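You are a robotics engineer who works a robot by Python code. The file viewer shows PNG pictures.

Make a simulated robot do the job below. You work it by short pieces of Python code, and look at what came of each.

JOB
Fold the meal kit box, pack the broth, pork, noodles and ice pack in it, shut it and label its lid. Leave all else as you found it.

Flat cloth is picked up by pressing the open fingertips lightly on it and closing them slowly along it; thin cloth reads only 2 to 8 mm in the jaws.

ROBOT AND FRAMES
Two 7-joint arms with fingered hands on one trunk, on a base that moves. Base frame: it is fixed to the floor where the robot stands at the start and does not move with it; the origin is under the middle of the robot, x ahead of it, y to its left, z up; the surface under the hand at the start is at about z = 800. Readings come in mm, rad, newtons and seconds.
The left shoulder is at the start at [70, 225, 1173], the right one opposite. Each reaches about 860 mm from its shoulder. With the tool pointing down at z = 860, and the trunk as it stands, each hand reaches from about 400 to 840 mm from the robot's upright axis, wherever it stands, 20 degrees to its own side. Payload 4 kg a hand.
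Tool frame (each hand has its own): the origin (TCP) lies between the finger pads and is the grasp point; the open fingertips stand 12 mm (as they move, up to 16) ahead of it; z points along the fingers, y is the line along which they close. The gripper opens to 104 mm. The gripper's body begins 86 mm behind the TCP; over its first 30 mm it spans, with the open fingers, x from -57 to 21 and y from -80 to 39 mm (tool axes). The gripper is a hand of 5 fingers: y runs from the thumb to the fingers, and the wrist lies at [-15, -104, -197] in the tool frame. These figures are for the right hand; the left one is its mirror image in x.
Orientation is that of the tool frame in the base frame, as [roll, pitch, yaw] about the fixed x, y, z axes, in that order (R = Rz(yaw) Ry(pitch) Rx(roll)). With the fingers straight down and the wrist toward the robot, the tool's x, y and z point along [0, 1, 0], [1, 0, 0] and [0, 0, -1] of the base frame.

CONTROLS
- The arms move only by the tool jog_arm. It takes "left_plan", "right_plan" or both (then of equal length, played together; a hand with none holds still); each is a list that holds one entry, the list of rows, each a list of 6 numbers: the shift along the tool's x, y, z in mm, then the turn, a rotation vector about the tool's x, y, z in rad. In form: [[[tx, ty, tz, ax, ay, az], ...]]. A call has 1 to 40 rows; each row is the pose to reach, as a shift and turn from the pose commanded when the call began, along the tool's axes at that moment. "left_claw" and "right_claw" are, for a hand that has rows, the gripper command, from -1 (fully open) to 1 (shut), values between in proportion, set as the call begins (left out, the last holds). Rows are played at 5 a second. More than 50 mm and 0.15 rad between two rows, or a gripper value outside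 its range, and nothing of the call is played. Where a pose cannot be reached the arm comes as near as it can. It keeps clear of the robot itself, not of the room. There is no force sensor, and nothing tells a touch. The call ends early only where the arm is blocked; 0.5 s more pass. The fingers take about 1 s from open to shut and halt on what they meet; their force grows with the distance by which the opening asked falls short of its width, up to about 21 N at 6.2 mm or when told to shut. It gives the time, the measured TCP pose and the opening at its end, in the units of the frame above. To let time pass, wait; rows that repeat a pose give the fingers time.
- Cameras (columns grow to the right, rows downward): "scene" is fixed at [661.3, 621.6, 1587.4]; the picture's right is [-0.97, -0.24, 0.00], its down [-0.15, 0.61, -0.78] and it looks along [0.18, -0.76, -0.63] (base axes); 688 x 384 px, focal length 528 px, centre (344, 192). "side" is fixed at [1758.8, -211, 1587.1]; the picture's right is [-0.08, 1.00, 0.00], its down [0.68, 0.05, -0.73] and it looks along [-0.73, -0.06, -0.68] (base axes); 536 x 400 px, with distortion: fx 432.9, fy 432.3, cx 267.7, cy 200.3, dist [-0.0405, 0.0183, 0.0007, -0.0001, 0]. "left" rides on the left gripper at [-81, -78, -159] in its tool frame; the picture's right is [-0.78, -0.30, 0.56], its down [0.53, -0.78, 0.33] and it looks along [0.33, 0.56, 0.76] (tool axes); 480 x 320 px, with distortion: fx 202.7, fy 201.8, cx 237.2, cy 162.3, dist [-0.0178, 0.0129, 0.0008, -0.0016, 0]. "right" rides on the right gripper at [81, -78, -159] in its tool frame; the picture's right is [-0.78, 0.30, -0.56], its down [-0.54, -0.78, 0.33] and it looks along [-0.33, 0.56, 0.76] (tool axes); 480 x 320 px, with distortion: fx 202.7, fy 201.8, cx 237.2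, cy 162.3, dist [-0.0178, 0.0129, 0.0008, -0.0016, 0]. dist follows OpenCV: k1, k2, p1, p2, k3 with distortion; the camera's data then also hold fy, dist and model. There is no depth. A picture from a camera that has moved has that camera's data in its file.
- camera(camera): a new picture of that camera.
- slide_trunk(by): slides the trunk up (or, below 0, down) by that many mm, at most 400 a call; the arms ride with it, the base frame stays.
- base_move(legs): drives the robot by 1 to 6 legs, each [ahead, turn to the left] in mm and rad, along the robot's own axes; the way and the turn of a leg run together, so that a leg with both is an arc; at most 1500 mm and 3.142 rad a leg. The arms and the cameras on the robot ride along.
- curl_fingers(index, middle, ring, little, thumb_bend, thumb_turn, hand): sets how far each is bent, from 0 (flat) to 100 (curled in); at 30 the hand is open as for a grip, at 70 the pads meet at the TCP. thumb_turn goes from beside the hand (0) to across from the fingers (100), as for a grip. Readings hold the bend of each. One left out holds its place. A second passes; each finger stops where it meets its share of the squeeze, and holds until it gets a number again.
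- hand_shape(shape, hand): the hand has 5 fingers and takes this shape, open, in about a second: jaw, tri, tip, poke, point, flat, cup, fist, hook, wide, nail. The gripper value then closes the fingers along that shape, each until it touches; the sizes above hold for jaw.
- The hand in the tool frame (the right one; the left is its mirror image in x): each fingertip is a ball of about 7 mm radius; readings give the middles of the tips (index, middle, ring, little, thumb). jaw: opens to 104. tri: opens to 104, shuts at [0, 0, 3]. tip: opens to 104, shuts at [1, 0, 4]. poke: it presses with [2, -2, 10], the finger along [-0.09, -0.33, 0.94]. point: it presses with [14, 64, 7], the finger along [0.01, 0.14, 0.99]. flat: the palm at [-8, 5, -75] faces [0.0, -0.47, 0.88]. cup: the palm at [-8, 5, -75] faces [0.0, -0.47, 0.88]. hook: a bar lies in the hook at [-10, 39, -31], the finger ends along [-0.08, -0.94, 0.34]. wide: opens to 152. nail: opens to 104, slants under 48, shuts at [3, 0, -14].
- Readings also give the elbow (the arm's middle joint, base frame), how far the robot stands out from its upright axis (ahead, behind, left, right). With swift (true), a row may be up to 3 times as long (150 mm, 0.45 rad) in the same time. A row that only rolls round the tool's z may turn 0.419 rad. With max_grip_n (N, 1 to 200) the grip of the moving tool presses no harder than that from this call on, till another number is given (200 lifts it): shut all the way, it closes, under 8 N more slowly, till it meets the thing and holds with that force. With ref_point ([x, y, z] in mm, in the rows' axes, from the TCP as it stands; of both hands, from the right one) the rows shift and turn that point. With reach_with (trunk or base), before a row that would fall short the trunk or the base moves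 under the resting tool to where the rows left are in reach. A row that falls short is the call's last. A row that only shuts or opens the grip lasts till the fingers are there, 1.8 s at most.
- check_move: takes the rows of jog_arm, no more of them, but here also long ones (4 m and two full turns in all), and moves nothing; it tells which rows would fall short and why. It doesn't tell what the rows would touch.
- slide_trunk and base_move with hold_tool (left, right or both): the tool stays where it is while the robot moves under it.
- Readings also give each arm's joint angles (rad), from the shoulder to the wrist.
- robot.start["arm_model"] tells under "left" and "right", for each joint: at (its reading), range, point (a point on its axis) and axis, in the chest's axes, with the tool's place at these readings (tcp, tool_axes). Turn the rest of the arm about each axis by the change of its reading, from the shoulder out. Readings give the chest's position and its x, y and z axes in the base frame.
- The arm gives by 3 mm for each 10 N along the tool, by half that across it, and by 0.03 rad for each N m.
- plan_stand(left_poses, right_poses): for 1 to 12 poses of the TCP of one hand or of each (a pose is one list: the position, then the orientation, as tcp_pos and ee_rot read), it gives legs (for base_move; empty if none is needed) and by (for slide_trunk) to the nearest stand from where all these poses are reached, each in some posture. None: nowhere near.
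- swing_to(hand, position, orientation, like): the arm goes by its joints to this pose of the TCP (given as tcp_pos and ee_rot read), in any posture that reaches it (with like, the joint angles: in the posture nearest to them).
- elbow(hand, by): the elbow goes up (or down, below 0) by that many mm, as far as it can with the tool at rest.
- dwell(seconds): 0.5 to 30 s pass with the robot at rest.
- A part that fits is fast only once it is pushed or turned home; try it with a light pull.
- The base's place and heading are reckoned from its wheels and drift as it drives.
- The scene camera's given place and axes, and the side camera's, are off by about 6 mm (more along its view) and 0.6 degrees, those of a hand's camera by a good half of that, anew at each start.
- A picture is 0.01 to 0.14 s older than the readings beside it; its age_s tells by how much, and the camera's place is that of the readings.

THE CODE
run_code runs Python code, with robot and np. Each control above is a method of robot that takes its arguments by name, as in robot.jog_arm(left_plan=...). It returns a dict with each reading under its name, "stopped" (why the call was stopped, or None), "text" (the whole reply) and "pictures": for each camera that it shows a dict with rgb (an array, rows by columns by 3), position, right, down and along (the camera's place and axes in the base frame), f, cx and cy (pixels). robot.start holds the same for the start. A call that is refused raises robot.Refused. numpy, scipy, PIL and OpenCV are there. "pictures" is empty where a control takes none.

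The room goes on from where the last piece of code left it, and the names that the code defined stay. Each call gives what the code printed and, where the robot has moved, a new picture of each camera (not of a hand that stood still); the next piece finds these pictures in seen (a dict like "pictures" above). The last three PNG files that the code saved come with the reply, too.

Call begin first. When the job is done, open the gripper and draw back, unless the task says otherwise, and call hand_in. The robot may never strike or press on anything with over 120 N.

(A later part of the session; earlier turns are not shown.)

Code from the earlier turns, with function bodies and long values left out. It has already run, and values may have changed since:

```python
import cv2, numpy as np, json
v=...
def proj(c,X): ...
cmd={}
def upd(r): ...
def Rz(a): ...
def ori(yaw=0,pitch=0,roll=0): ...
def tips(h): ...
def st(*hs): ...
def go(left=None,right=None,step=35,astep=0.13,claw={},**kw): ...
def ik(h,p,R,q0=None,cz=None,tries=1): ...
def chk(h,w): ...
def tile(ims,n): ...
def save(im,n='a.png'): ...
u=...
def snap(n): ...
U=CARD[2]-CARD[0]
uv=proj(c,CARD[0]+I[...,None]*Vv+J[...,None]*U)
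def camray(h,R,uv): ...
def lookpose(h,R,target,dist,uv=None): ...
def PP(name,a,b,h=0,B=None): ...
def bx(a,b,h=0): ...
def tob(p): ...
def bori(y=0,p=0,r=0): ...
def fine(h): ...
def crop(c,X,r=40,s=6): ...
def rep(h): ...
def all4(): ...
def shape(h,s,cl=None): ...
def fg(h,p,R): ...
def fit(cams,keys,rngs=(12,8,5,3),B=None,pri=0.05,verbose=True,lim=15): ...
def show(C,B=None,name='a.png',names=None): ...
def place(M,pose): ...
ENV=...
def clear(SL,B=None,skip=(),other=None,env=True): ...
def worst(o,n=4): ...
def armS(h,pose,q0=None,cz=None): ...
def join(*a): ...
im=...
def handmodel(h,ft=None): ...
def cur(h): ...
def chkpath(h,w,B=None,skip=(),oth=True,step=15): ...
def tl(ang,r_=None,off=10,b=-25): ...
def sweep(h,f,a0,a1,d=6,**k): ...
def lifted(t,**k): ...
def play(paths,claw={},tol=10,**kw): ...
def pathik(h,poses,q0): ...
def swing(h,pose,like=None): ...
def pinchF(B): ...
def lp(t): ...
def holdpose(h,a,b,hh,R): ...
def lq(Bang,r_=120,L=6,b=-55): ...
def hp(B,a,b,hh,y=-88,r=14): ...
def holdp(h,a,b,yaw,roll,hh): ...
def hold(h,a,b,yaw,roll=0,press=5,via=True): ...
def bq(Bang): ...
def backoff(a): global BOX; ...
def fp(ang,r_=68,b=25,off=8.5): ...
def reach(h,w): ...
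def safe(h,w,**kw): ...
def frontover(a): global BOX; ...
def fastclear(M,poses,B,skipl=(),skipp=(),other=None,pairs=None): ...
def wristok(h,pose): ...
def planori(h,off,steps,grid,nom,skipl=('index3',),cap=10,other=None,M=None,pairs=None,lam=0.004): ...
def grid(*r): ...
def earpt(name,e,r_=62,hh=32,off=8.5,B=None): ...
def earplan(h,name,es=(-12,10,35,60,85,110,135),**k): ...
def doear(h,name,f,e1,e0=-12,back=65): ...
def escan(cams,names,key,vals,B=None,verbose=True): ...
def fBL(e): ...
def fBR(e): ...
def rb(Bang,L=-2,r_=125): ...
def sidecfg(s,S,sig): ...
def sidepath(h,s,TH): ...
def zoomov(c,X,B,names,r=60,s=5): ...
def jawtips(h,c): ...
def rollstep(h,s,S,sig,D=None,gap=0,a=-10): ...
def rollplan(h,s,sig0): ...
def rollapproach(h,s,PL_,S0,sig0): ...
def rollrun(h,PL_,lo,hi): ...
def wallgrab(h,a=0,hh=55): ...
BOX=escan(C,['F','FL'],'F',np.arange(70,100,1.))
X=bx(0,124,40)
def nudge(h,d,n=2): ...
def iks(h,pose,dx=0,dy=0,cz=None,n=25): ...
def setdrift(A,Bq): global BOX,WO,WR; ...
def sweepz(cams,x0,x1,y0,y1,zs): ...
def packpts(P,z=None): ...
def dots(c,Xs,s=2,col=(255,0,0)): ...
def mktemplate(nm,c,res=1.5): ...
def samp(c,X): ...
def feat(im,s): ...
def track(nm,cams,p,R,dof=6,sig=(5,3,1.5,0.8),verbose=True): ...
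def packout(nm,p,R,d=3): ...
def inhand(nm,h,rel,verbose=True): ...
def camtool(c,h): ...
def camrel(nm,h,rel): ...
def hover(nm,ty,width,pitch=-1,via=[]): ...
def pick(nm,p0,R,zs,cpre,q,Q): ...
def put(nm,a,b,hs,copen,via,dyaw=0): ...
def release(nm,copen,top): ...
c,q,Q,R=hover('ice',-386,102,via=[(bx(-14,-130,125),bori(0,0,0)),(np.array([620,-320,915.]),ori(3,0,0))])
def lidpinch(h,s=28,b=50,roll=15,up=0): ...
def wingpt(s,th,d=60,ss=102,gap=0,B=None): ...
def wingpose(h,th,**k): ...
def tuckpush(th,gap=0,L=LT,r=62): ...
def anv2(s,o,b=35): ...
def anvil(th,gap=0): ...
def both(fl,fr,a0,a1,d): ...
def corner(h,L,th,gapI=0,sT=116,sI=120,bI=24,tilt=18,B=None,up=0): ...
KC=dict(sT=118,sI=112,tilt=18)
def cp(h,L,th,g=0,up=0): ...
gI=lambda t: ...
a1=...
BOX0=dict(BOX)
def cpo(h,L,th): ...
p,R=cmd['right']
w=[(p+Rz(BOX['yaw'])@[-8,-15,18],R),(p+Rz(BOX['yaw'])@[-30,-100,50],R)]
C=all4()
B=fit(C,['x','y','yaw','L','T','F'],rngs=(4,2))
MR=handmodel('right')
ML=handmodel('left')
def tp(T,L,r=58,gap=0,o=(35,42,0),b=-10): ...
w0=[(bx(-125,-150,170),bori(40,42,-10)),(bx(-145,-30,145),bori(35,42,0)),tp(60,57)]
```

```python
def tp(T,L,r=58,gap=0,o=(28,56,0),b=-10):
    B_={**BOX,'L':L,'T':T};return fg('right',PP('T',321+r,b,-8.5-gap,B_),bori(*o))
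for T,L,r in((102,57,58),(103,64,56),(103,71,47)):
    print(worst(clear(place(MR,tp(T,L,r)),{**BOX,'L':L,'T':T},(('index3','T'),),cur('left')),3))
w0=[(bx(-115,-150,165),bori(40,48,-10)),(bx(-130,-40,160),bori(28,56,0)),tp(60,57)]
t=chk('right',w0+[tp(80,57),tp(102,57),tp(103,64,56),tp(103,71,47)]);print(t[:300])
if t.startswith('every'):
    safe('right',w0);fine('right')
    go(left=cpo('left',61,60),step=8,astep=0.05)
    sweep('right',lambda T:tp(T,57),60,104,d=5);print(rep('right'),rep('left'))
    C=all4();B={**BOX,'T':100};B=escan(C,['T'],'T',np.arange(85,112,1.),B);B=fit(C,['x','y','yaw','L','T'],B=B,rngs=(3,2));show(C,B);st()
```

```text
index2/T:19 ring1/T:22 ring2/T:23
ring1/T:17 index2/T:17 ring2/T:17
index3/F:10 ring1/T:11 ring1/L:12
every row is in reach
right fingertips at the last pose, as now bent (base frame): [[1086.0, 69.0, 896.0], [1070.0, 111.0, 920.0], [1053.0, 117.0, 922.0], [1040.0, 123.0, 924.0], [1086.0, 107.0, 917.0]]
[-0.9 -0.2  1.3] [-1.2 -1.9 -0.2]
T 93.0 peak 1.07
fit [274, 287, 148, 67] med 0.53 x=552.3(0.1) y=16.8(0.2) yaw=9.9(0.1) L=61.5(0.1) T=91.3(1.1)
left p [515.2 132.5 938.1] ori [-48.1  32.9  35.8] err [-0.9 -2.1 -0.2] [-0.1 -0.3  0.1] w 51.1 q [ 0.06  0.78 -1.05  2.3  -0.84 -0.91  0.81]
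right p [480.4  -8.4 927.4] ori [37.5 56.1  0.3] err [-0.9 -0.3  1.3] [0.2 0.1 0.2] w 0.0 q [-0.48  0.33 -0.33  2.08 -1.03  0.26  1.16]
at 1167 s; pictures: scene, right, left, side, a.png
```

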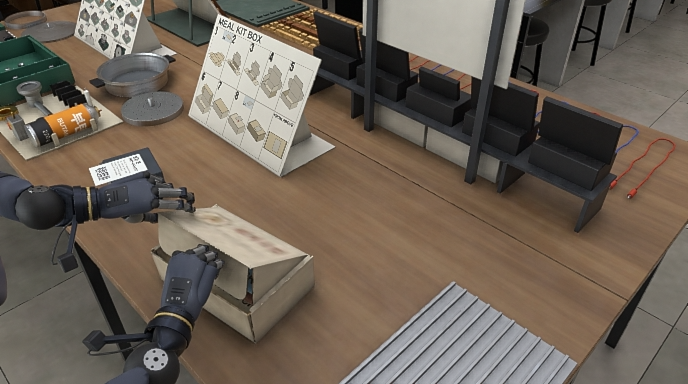

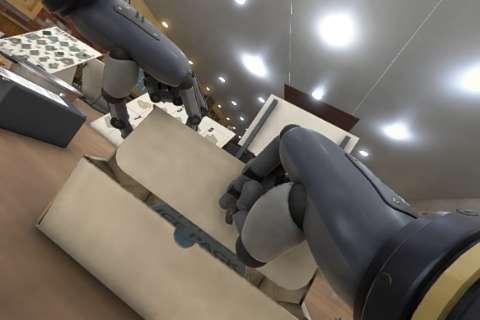

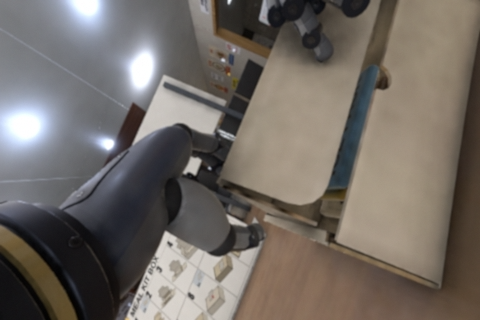

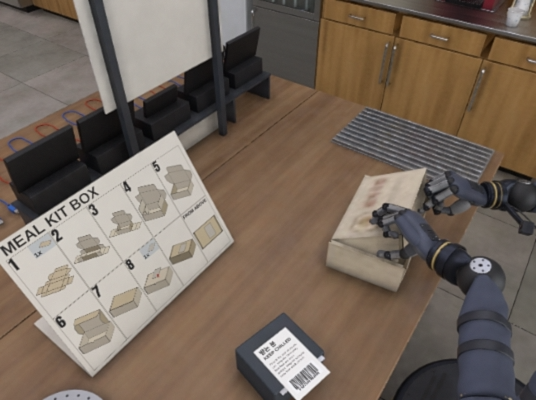

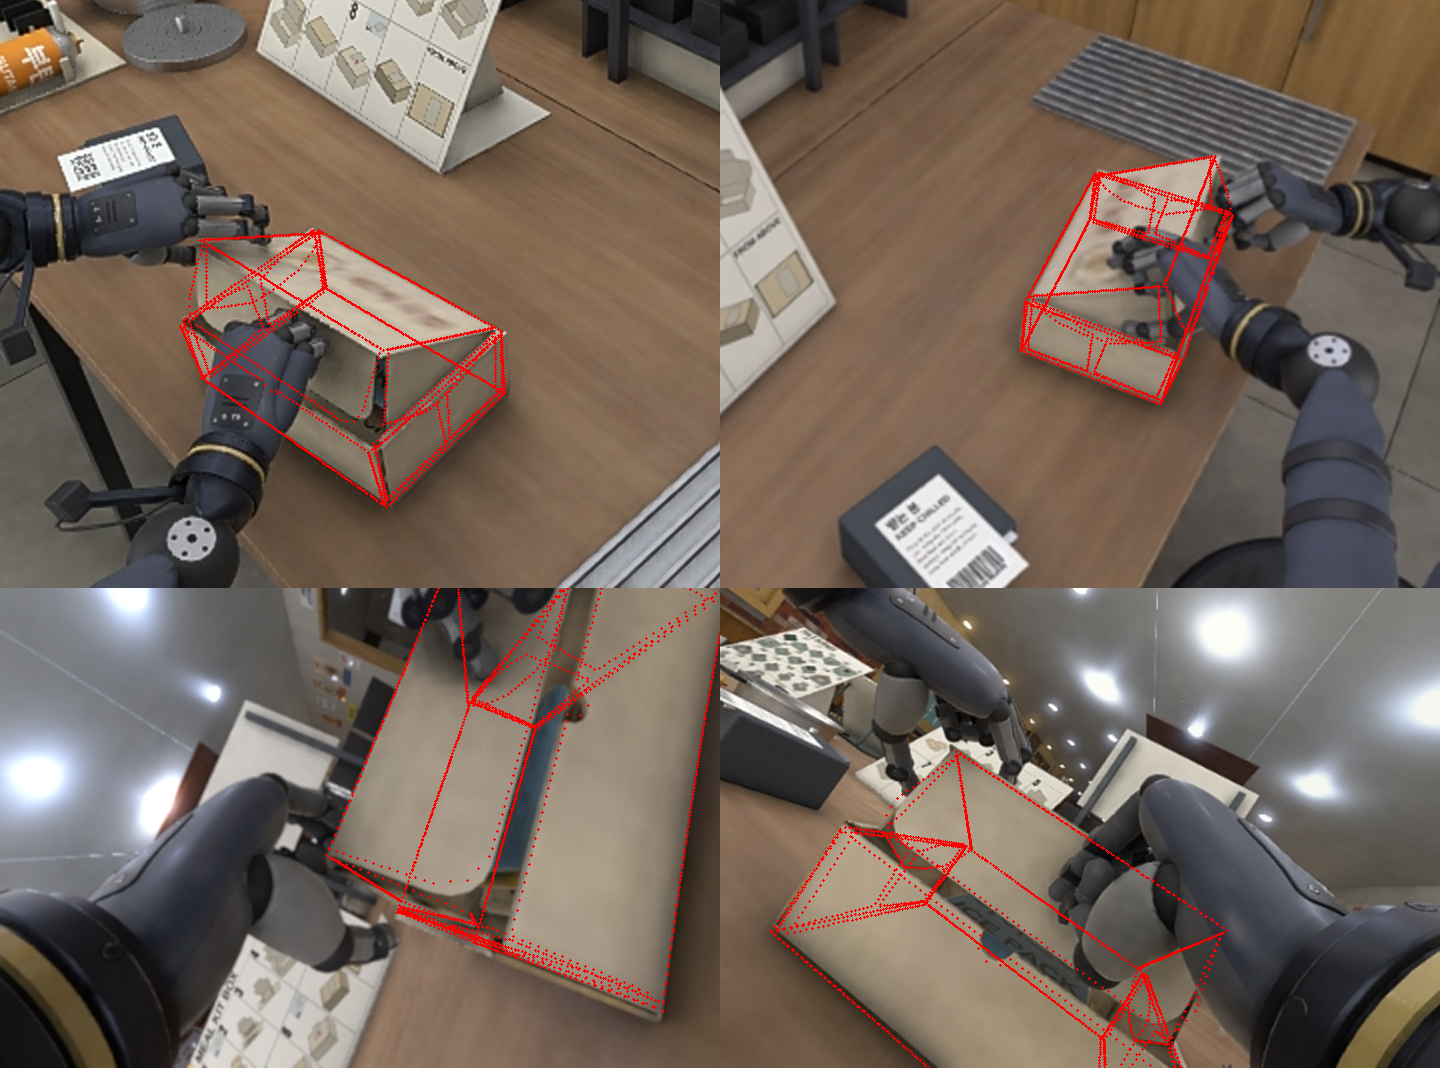

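```python
BOX.update(x=B['x'],y=B['y'],yaw=B['yaw'],L=61.5,T=96)
fL=lambda L:cpo('left',L+np.interp(L,[61.5,66],[0,3]),55)
fR=lambda L:tp(106,L,np.interp(L,[61.5,66,72],[50,50,43]))
reach('right',[fR(L) for L in(61.5,66,72)]);reach('left',[fL(L) for L in(61.5,66,72)])
go(right=fR(61.5),left=fL(61.5),step=4,astep=0.04);print(rep('right'),rep('left'))
both(fL,fR,61.5,66,1.5);print(rep('right'),rep('left'),tob(tips('right'))[0])
C=all4();B={**BOX,'L':66,'T':100};B=escan(C,['L'],'L',np.arange(58,75,.5),B);B=escan(C[2:],['T'],'T',np.arange(90,112,1.),B);show(C,B)
```

```text
[-0.2 -0.7  0.8] [-1.7 -1.6 -0.7]
[ 1.6 -0.1 -0.2] [ 0.3 -0.4  0.1] [-80.82593701 -13.24431794  97.82337003]
L 67.5 peak 1.18
T 111.0 peak 1.32
at 1169 s; pictures: scene, right, left, side, a.png
```

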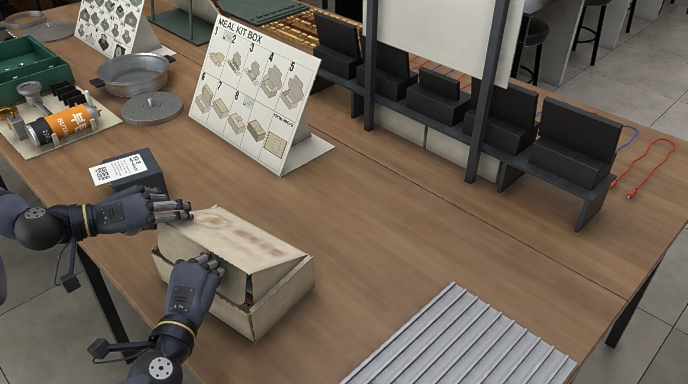

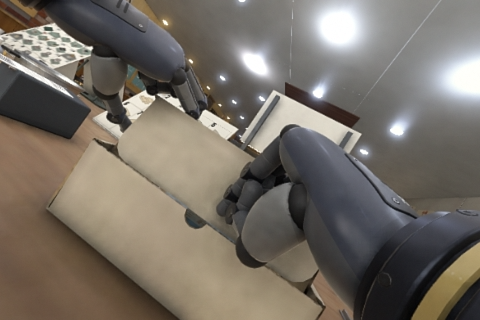

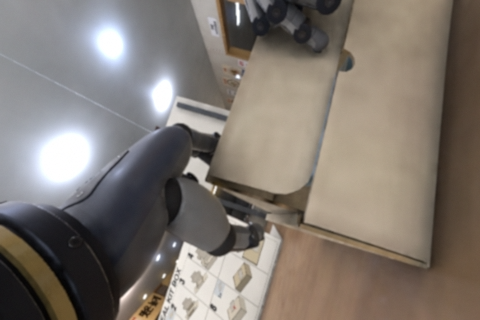

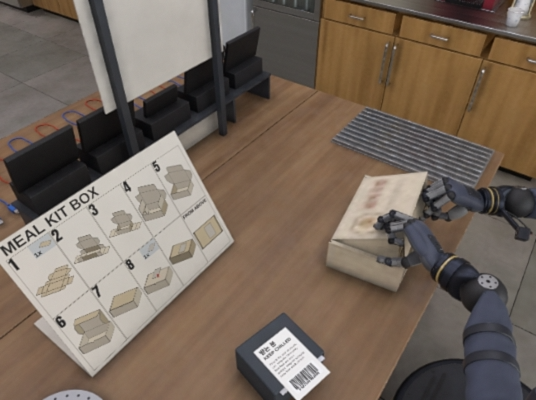

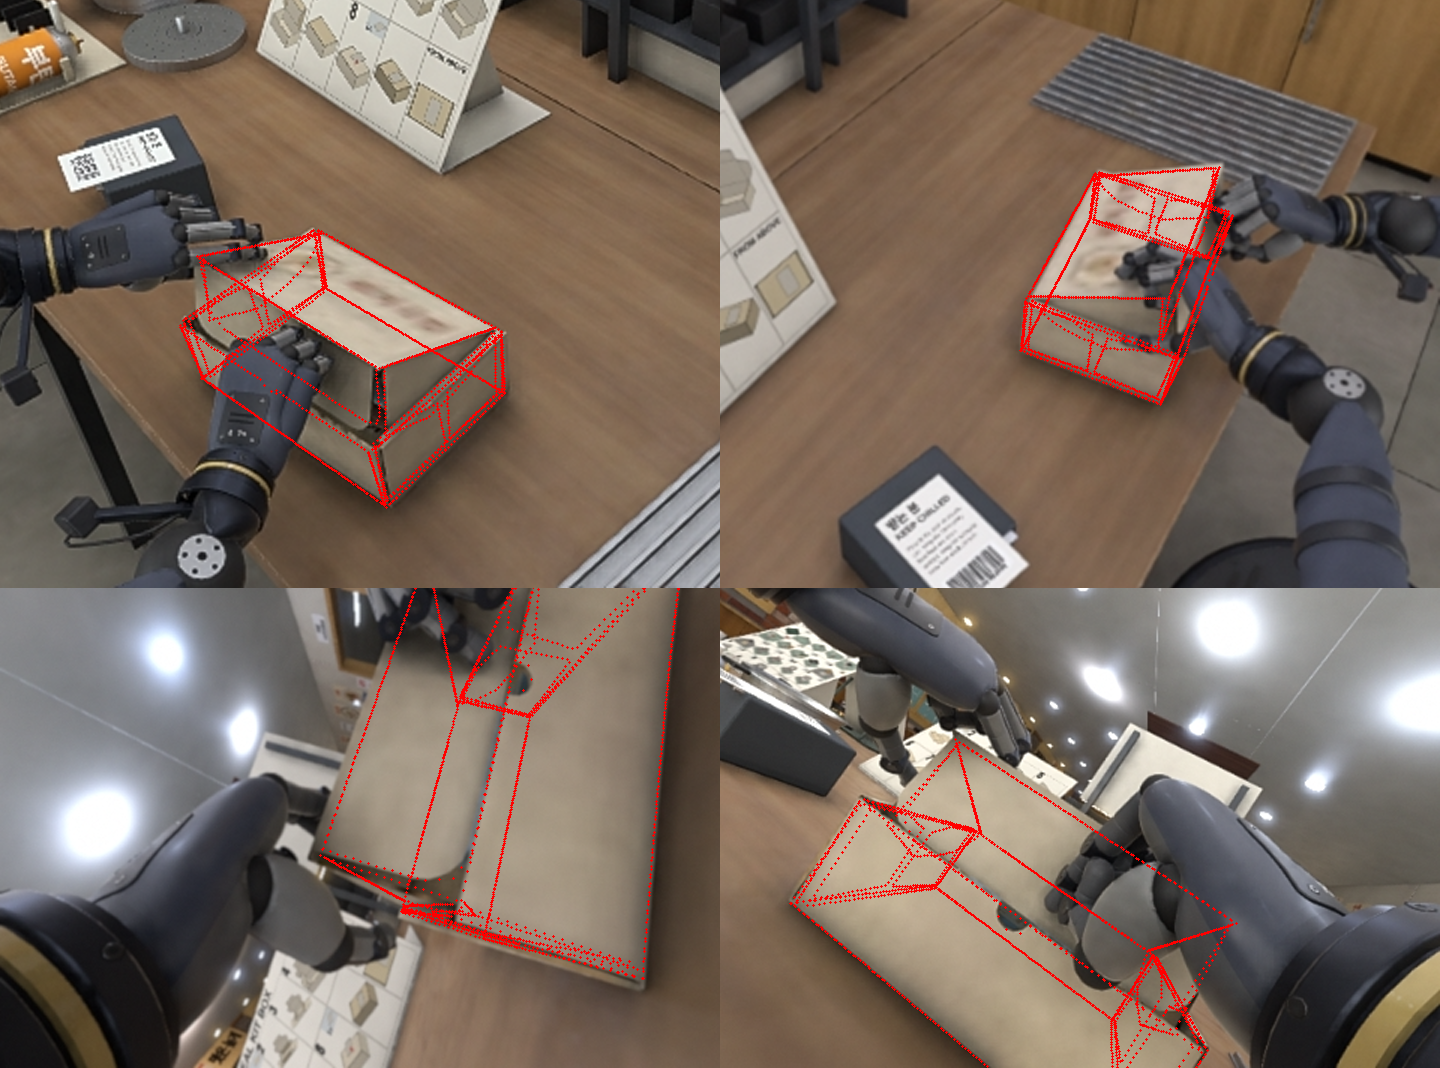

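```python
fR=lambda L:tp(np.interp(L,[66,73],[106,102]),L,np.interp(L,[61.5,66,73],[50,50,38]))
both(fL,fR,66,73,1.5);print(rep('right'),rep('left'),tob(tips('right'))[0])
C=all4();B={**BOX,'L':71,'T':100};B=escan(C,['L'],'L',np.arange(62,80,.5),B)
save(tile([crop(C[0],bx(-80,-100,80),45,7),crop(C[1],bx(-80,60,80),45,7),crop(C[2],bx(-85,100,80),79,4),crop(C[3],bx(-85,50,80),79,4)],2))
```

```text
[-0.1  0.4  0.7] [-0.3 -2.1  0.3] [-84.44142118 -11.92707571  94.30577792]
L 75.5 peak 1.16
at 1170 s; pictures: scene, right, left, side, a.png
```

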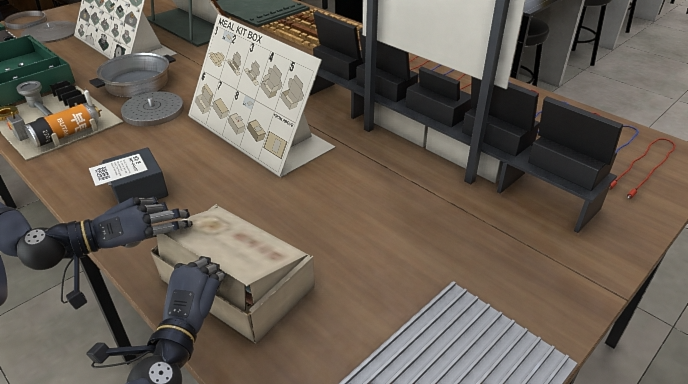

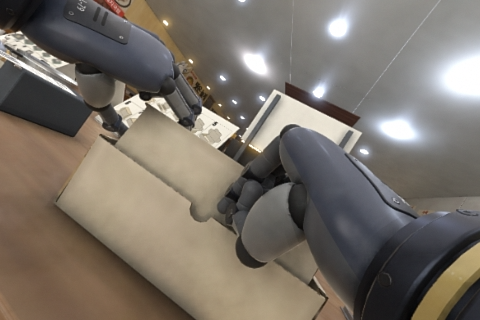

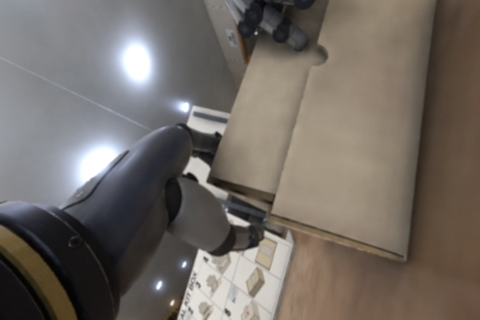

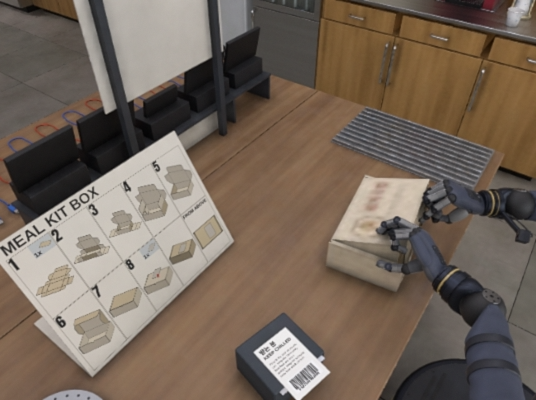

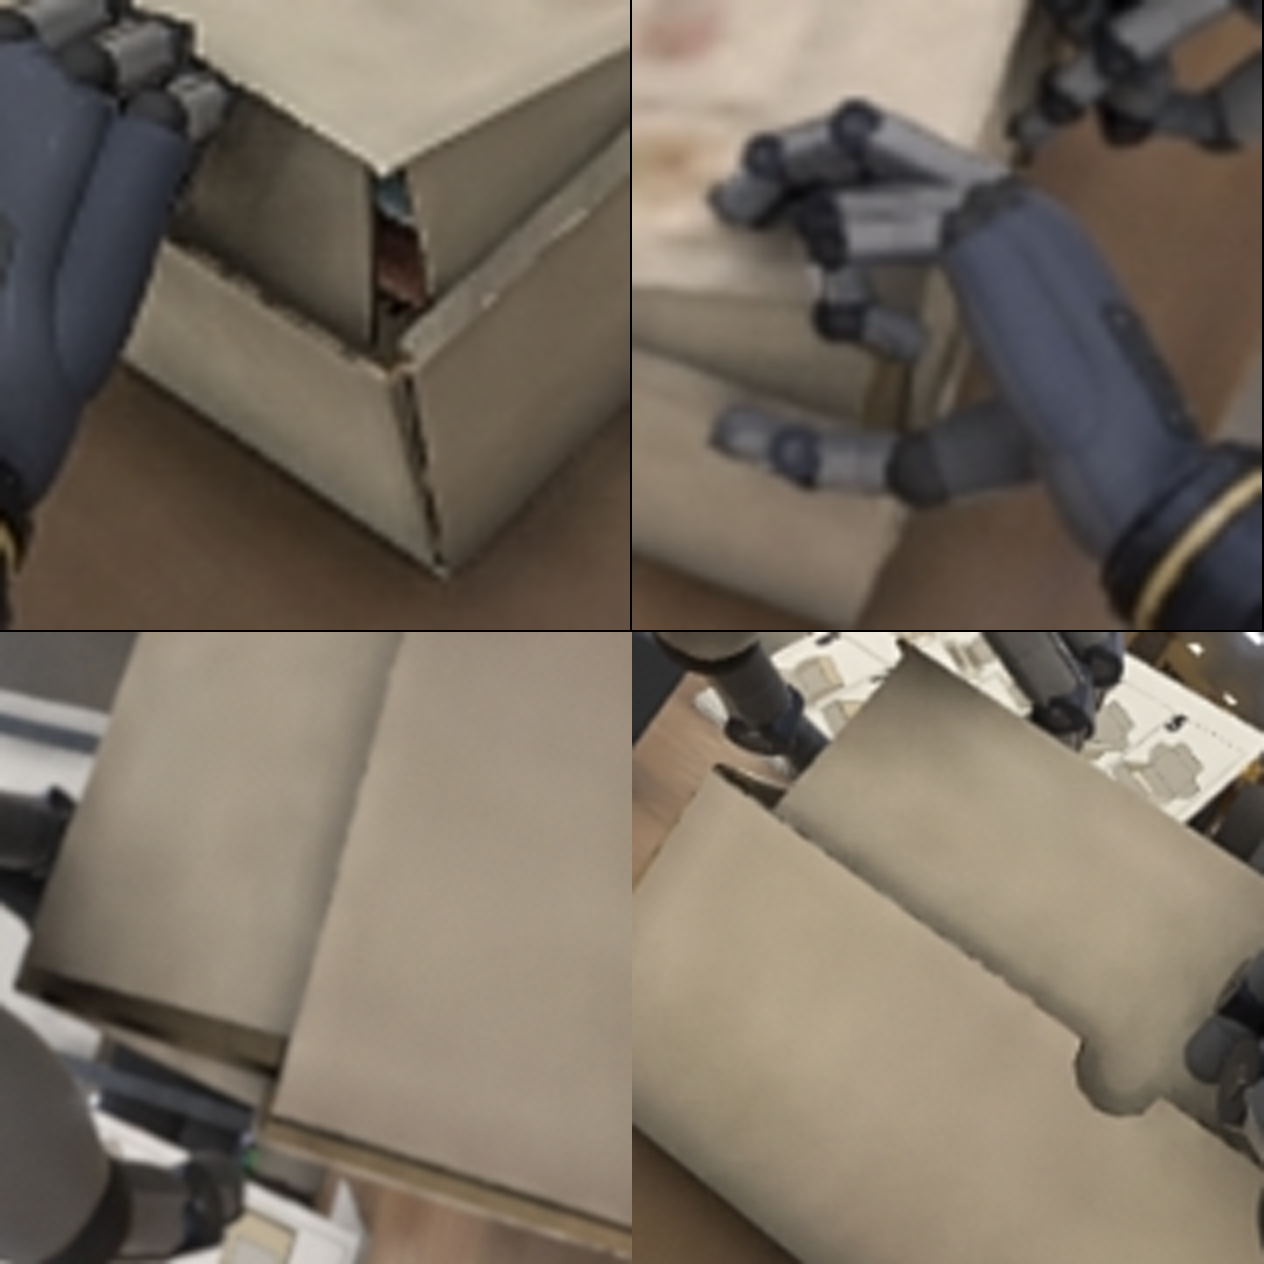

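```python
BOX.update(L=73.5,T=95)
p,R=cmd['right'];go(right=(p+Rz(BOX['yaw'])@[-18,0,3],R),step=6)
def lp(L,gap=0,s=135,b=-10): return fg('right',PP('L',162.5+s,b,-8.5-gap,{**BOX,'L':L}),bori(25,30,0))
C=all4();B=fit(C,['x','y','yaw','F','L'],rngs=(3,2))
safe('right',[(p+Rz(BOX['yaw'])@[-25,0,50],bori(27,45,0)),lp(73.5,20),lp(73.5,4)],m=2);fine('right')
go(right=lp(76),step=4);print(rep('right'))
p,R=cmd['left'];safe('left',[(p+Rz(BOX['yaw'])@[0,12,15],R),(p+Rz(BOX['yaw'])@[10,70,80],R)],m=-10)
C=all4();B=fit(C,['x','y','yaw','F','L'],B={**BOX,'L':76},rngs=(3,2));show(C,B)
```

```text
fit [256, 300, 142, 135] med 0.64 x=551.6(0.2) y=17.2(0.2) yaw=9.9(0.1) F=86.8(0.4) L=72.5(0.1)
[ 0.5 -0.   1. ]
fit [257, 264, 141, 202] med 0.59 x=552.8(0.1) y=19.1(0.2) yaw=10.3(0.1) F=84.4(0.3) L=74.1(0.0)
at 1176 s; pictures: scene, right, left, side, a.png
```

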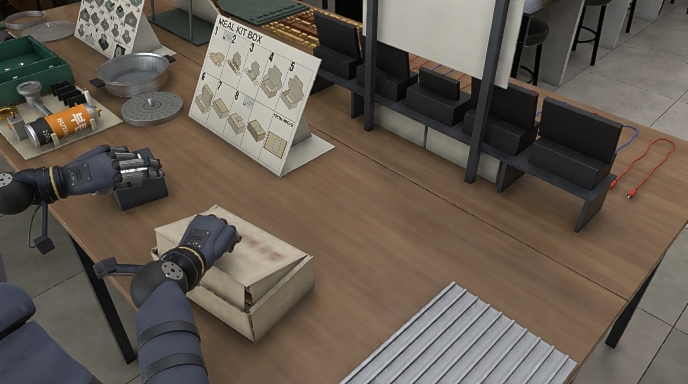

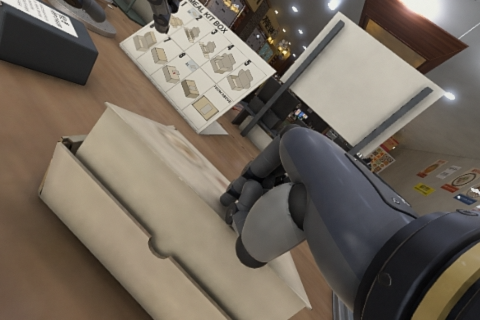

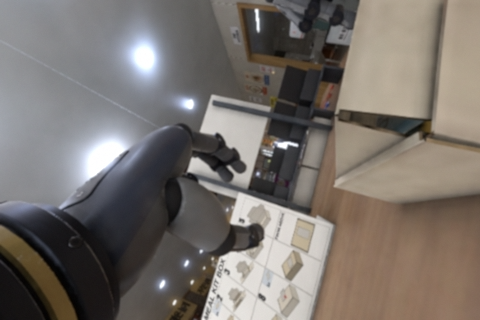

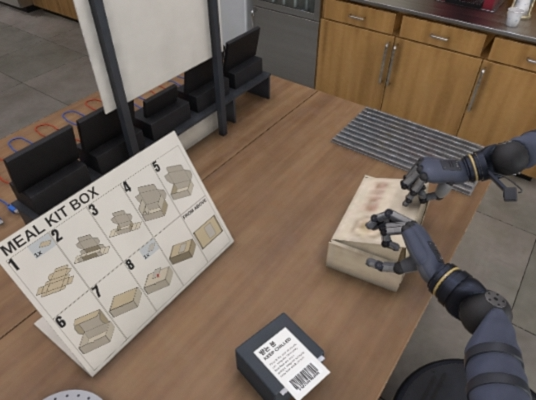

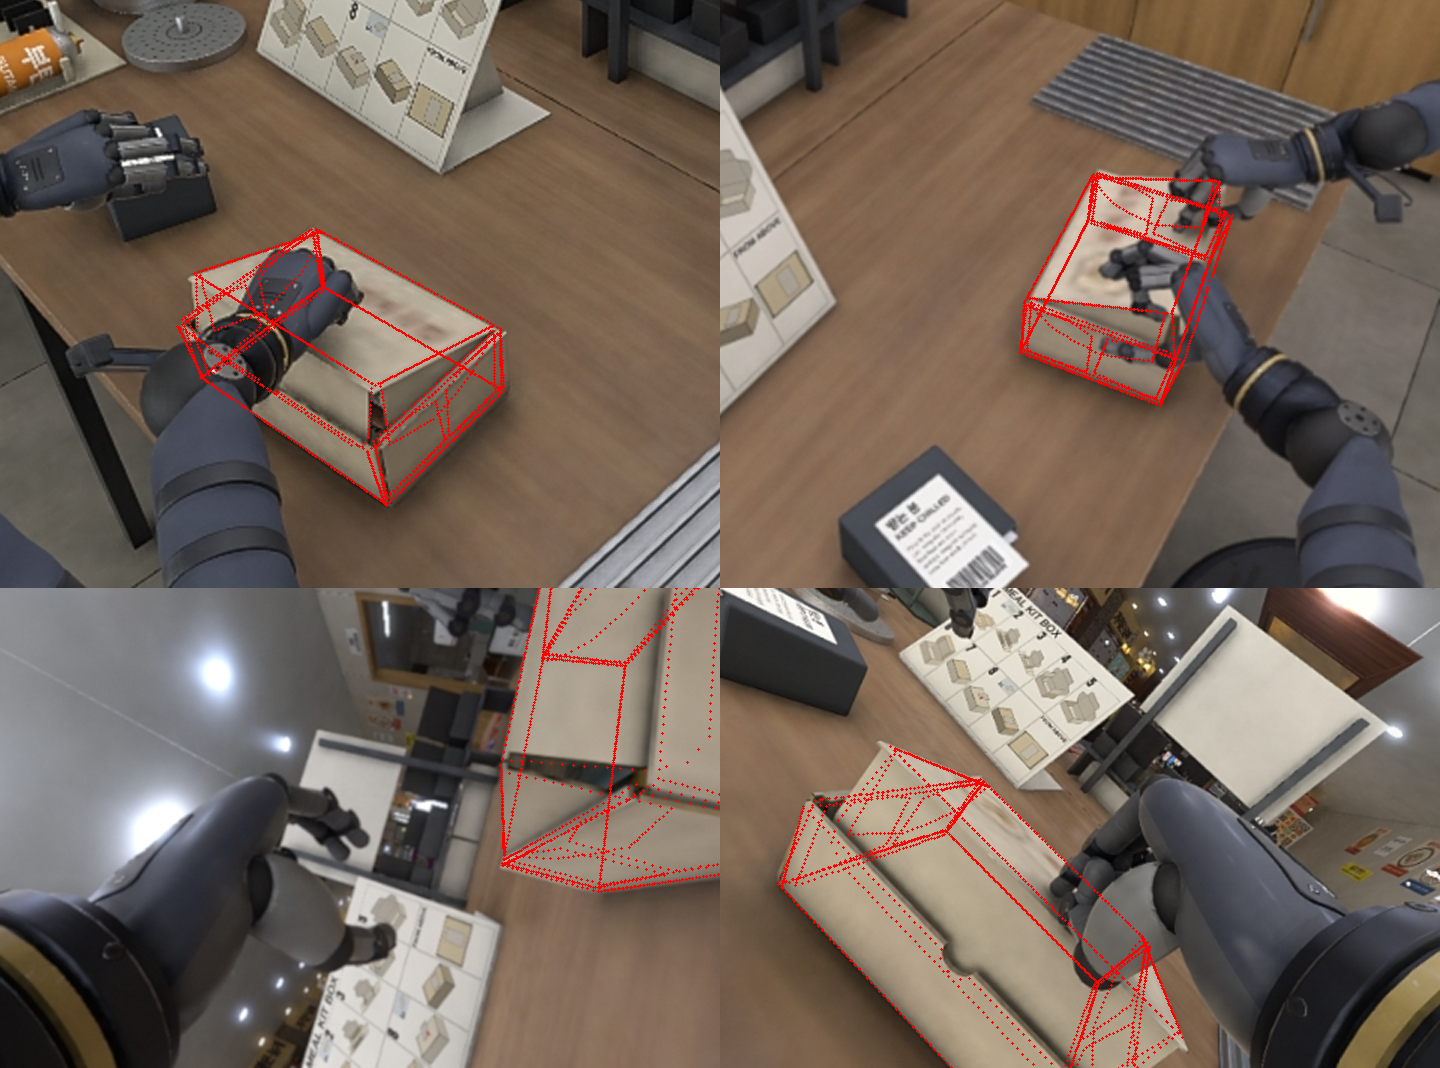

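```python
BOX.update(x=552,y=17.6,yaw=10)
Lp=76
for L in(80,84,88,91,93,94.5,96):
    sweep('right',lp,Lp,L,d=1.5);Lp=L;e=rep('right');print(L,e,tob(tips('right'))[0].round(1))
    if e[2]>4.5: break
C=all4();B=fit(C,['x','y','yaw','F','L','B'],B={**BOX,'L':92,'T':88},rngs=(4,2));show(C,B)
```

```text
80 [2.4 0.  1.5] [-42.  -10.2 120.5]
84 [ 1.3 -0.   2.7] [-44.3  -9.9 112.9]
88 [0.7 0.  0.2] [-46.7  -9.9 101.1]
91 [1.5 0.5 0.6] [-46.7  -9.4  94.5]
93 [ 1.5  0.3 -0.3] [-48.2 -10.1  88.7]
94.5 [ 0.9 -0.4  2.1] [-49.  -10.8  87.6]
96 [-0.5  0.4  1.3] [-50.5 -10.   83.2]
fit [255, 277, 154, 149] med 0.45 x=553.6(0.1) y=21.3(0.2) yaw=10.3(0.1) F=86.3(0.3) L=79.4(0.4) B=89.9(0.2)
at 1182 s; pictures: scene, right, side, a.png
```

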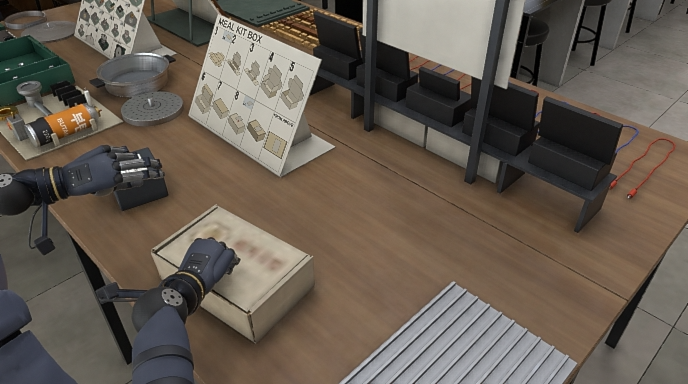

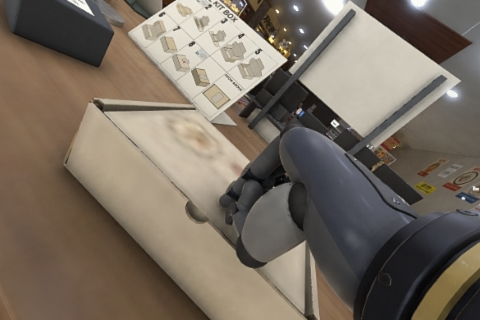

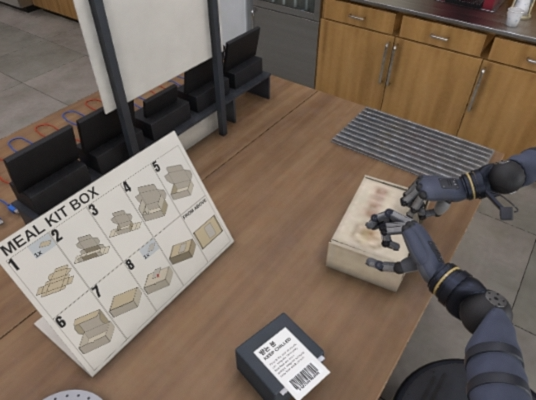

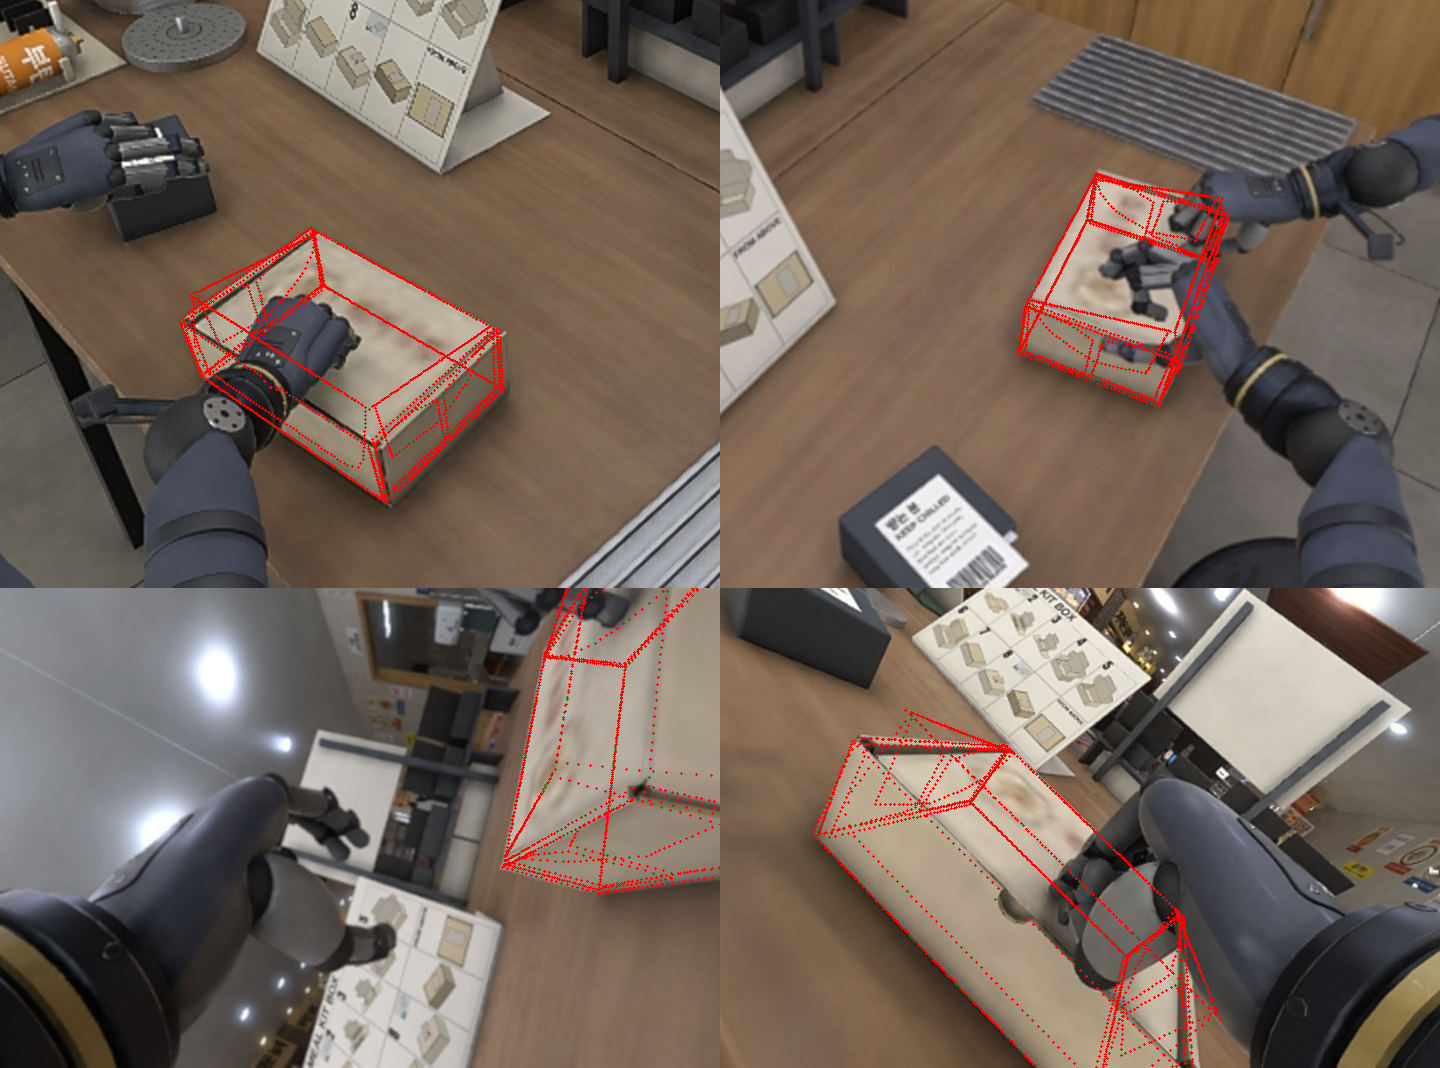

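```python
p,R=cmd['right'];go(right=(p+[0,0,14],R),step=4);go(right=(p+Rz(BOX['yaw'])@[-10,-60,70],bori(20,15,0)))
upd(robot.dwell(seconds=4))
C=all4();B={**BOX,'L':92,'T':88,'B':88.5};B=escan(C,['L'],'L',np.arange(84,99,.5),B)
save(tile([crop(C[0],bx(0,0,80),90,4),crop(C[1],bx(0,0,80),90,4),crop(C[2],bx(-40,100,80),120,3),crop(C[3],bx(-40,20,80),120,3)],2))
```

```text
L 93.0 peak 1.1
at 1188 s; pictures: scene, right, side, a.png
```

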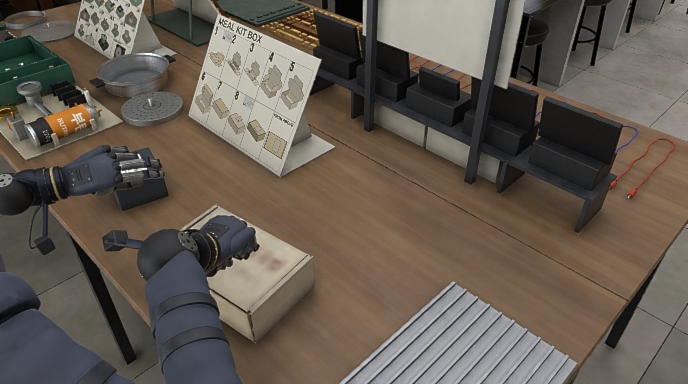

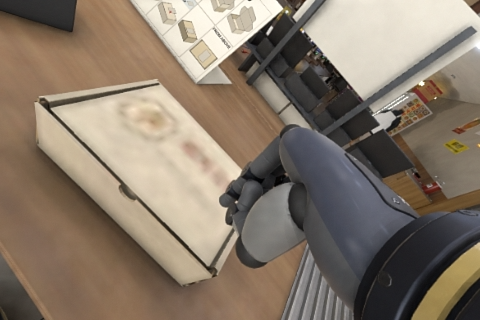

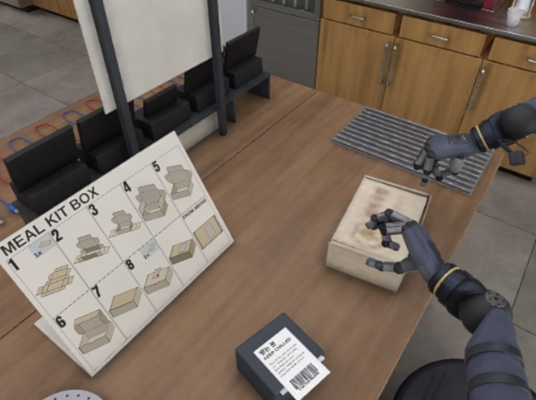

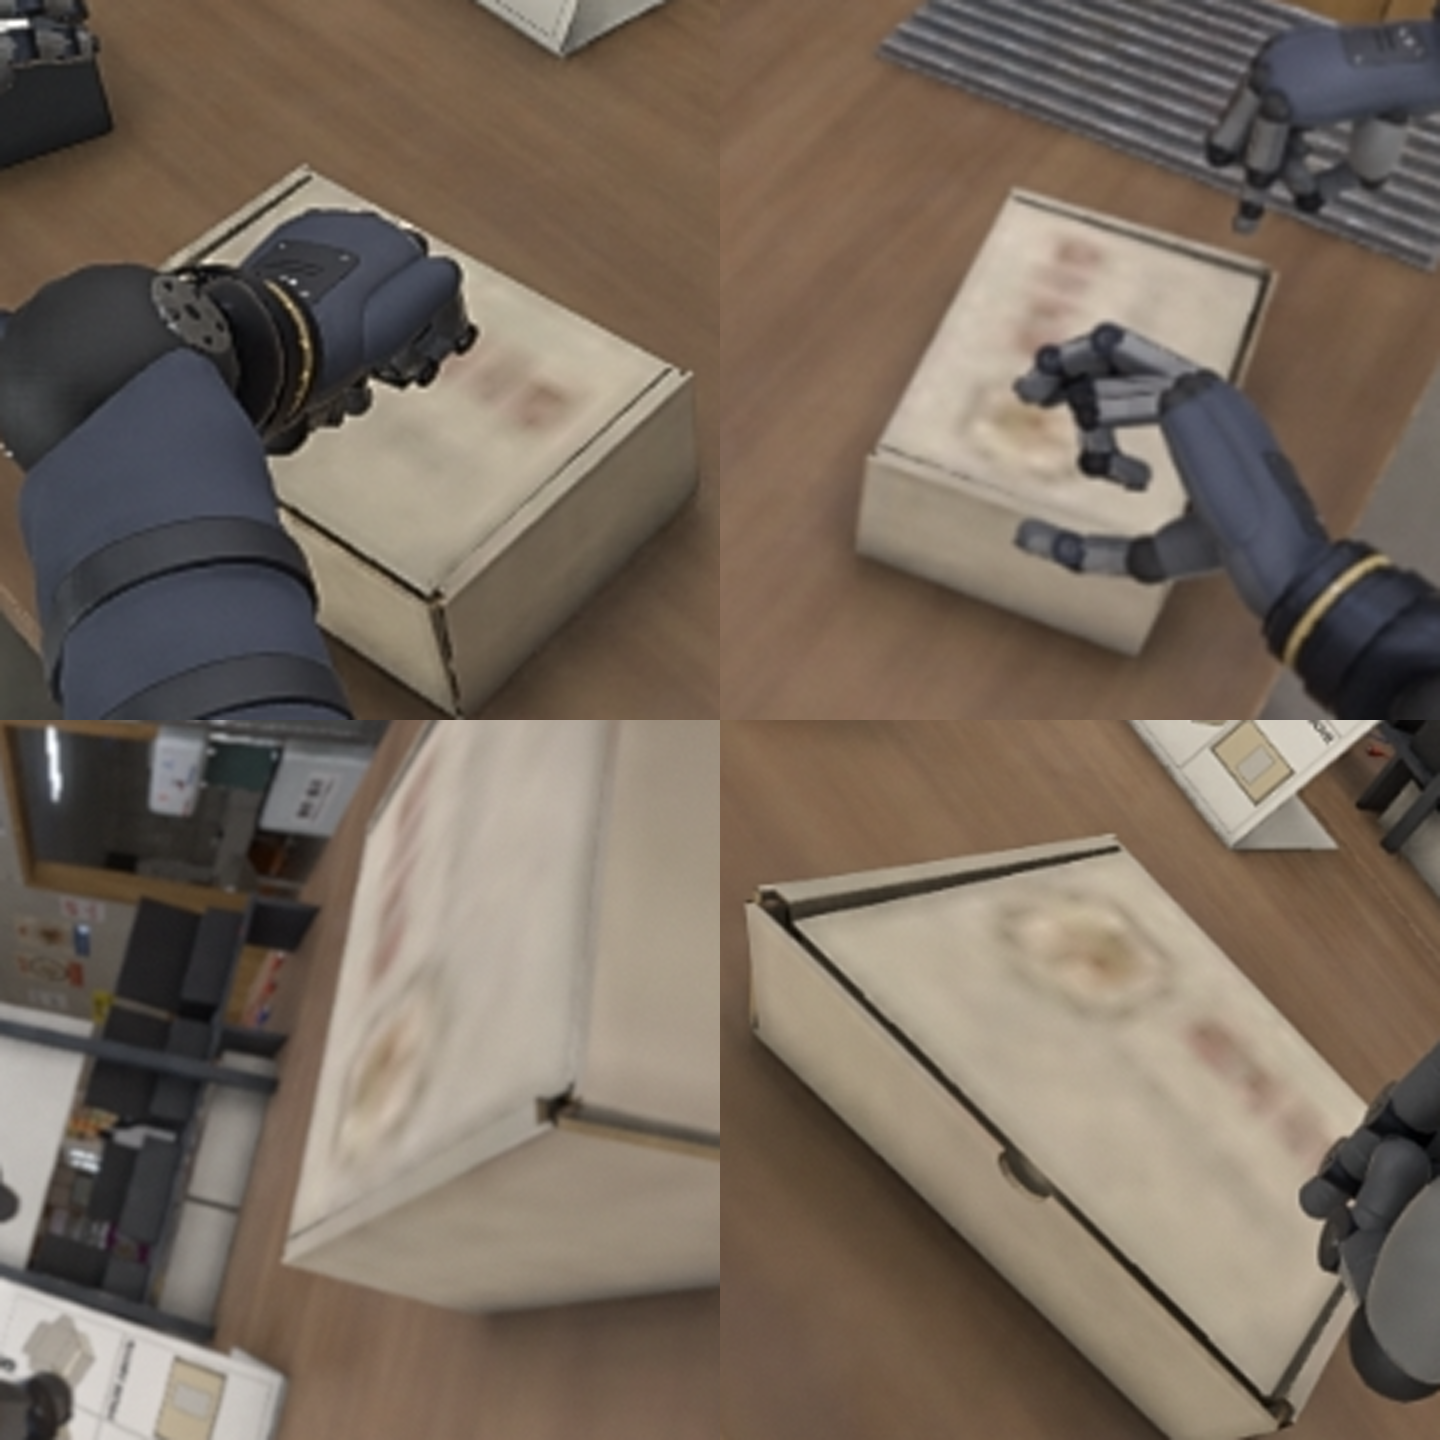

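```python
BOX.update(L=93,T=88,B=88.5,WL=89,WR=89)
cc,hf,Rc_=ENV['card'];nrm=Rc_[:,2]*(-np.sign(Rc_[0,2]));print(cc,nrm)
tgt=np.array([870,330,880.])
cands=[]
for y in(20,35,50,65):
  for p_ in(0,15,30):
    for r in(-20,0,20):
        R=ori(y,p_,r);pose=lookpose('right',R,tgt,270,uv=(170,110));ray_=camray('right',R,(170,110))
        cl=min(clear(place(MR,pose),BOX,(),cur('left')).values())
        e,q,_=ik('right',*pose)
        if e<1.5 and cl>30: cands.append((round(float(-ray_@nrm),2),y,p_,r,round(cl),pose[0].round()))
cands.sort(key=lambda x:-x[0]);print(*cands[:6],sep='\n')
```

```text
[899.58903126 441.76968267 936.01643115] [-0.8797686  -0.03972011  0.47373994]
(0.95, 35, 30, -20, 55, array([815., 205., 911.]))
(0.94, 20, 15, 0, 64, array([812., 207., 911.]))
(0.94, 20, 30, 0, 56, array([807., 205., 885.]))
(0.85, 50, 30, -20, 40, array([850., 195., 911.]))
at 1188 s; pictures: none, as the robot has not moved
```

```python
safe('left',[(np.array([520,330,1060.]),ori(-15,25,15)),(np.array([520,520,1010.]),ori(0,15,0))])
cl1=snap('left')
pose=(np.array([800,170,945.]),ori(20,12,0))
safe('right',[(np.array([640,20,1010.]),ori(20,12,0)),pose],m=20)
c=snap('right')
u=Rc_[:,0]*np.sign(Rc_[1,0]);v=Rc_[:,1]*np.sign(Rc_[2,1])
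U,V=np.meshgrid(np.arange(100,-225,-.25),np.arange(20,-160,-.25));X=cc+U[...,None]*u+V[...,None]*v+nrm*2
uv=np.nan_to_num(proj(c,X),nan=-10);im=cv2.remap(c['rgb'],(uv[...,0]-.5).astype('f4'),(uv[...,1]-.5).astype('f4'),cv2.INTER_CUBIC);save(im)
save(cv2.resize(cl1['rgb'],None,fx=2.5,fy=2.5,interpolation=cv2.INTER_CUBIC),'b.png');st()
```

```text
Traceback (most recent call last):
  File "code197", line 1, in <module>
    safe('left',[(np.array([520,330,1060.]),ori(-15,25,15)),(np.array([520,520,1010.]),ori(0,15,0))])
    ~~~~^^^^^^^^^^^^^^^^^^^^^^^^^^^^^^^^^^^^^^^^^^^^^^^^^^^^^^^^^^^^^^^^^^^^^^^^^^^^^^^^^^^^^^^^^^^^^
  File "code86", line 7, in safe
    reach(h,w);_safe(h,w,**kw)
    ~~~~~^^^^^
  File "code86", line 5, in reach
    if not t.startswith('every row is in reach'): raise RuntimeError(t[:500])
                                                  ^^^^^^^^^^^^^^^^^^^^^^^^^^^
RuntimeError: left hand would fall short: row 1, 2 (row 1: joint 4 at its end (1 is at the shoulder); short by 104.0 mm and 0.541 rad; another posture of the arm reaches the last pose; with reach_with the robot looks for a place from which the rows are in reach)
left fingertips at the last pose, as now bent (base frame): [[1492.0, -259.0, 1014.0], [1508.0, -268.0, 1014.0], [1549.0, -230.0, 1060.0], [1561.0, -234.0, 1066.0], [1533.0, -207.0, 997.0]]
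at 1188 s; pictures: scene, side
```

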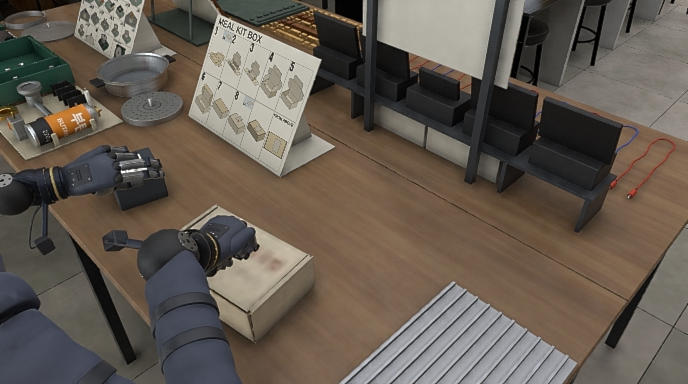

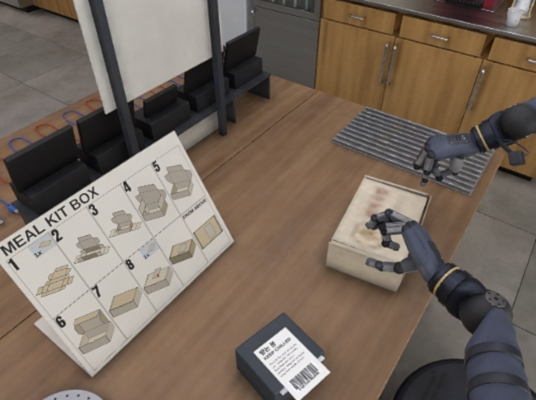

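```python
w=[(np.array([600,300,1020.]),ori(-20,20,10)),(np.array([590,450,1000.]),ori(-5,12,0)),(np.array([530,540,990.]),ori(5,15,0))]
print(chk('left',w)[:200])
safe('left',w)
cl1=snap('left')
pose=(np.array([800,170,945.]),ori(20,12,0))
safe('right',[(np.array([640,20,1010.]),ori(20,12,0)),pose],m=20)
c=snap('right')
u=Rc_[:,0]*np.sign(Rc_[1,0]);v=Rc_[:,1]*np.sign(Rc_[2,1])
U,V=np.meshgrid(np.arange(100,-225,-.25),np.arange(20,-160,-.25));X=cc+U[...,None]*u+V[...,None]*v+nrm*2
uv=np.nan_to_num(proj(c,X),nan=-10);im=cv2.remap(c['rgb'],(uv[...,0]-.5).astype('f4'),(uv[...,1]-.5).astype('f4'),cv2.INTER_CUBIC);save(im)
save(cv2.resize(cl1['rgb'],None,fx=2.5,fy=2.5,interpolation=cv2.INTER_CUBIC),'b.png');st()
```

```text
every row is in reach
left fingertips at the last pose, as now bent (base frame): [[1507.0, -279.0, 994.0], [1523.0, -287.0, 994.0], [1561.0, -246.0, 1040.0], [1573.0, -248.0, 1046.0], [1543.0, -225.0
left p [528.5 537.3 988.8] ori [ 5.  14.9 -0.1] err [-1.5 -2.7 -1.2] [-0.1  0.1 -0. ] w 51.1 q [ 0.65  1.88 -1.3   2.08  0.06 -0.3   1.66]
right p [799.  167.9 945.1] ori [20.1 11.9  0.1] err [-1.  -2.1  0.1] [0.  0.1 0.2] w 0.0 q [ 1.12 -0.15 -1.24  0.8   0.45 -0.82  0.74]
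at 1195 s; pictures: scene, right, left, side, a.png, b.png
```

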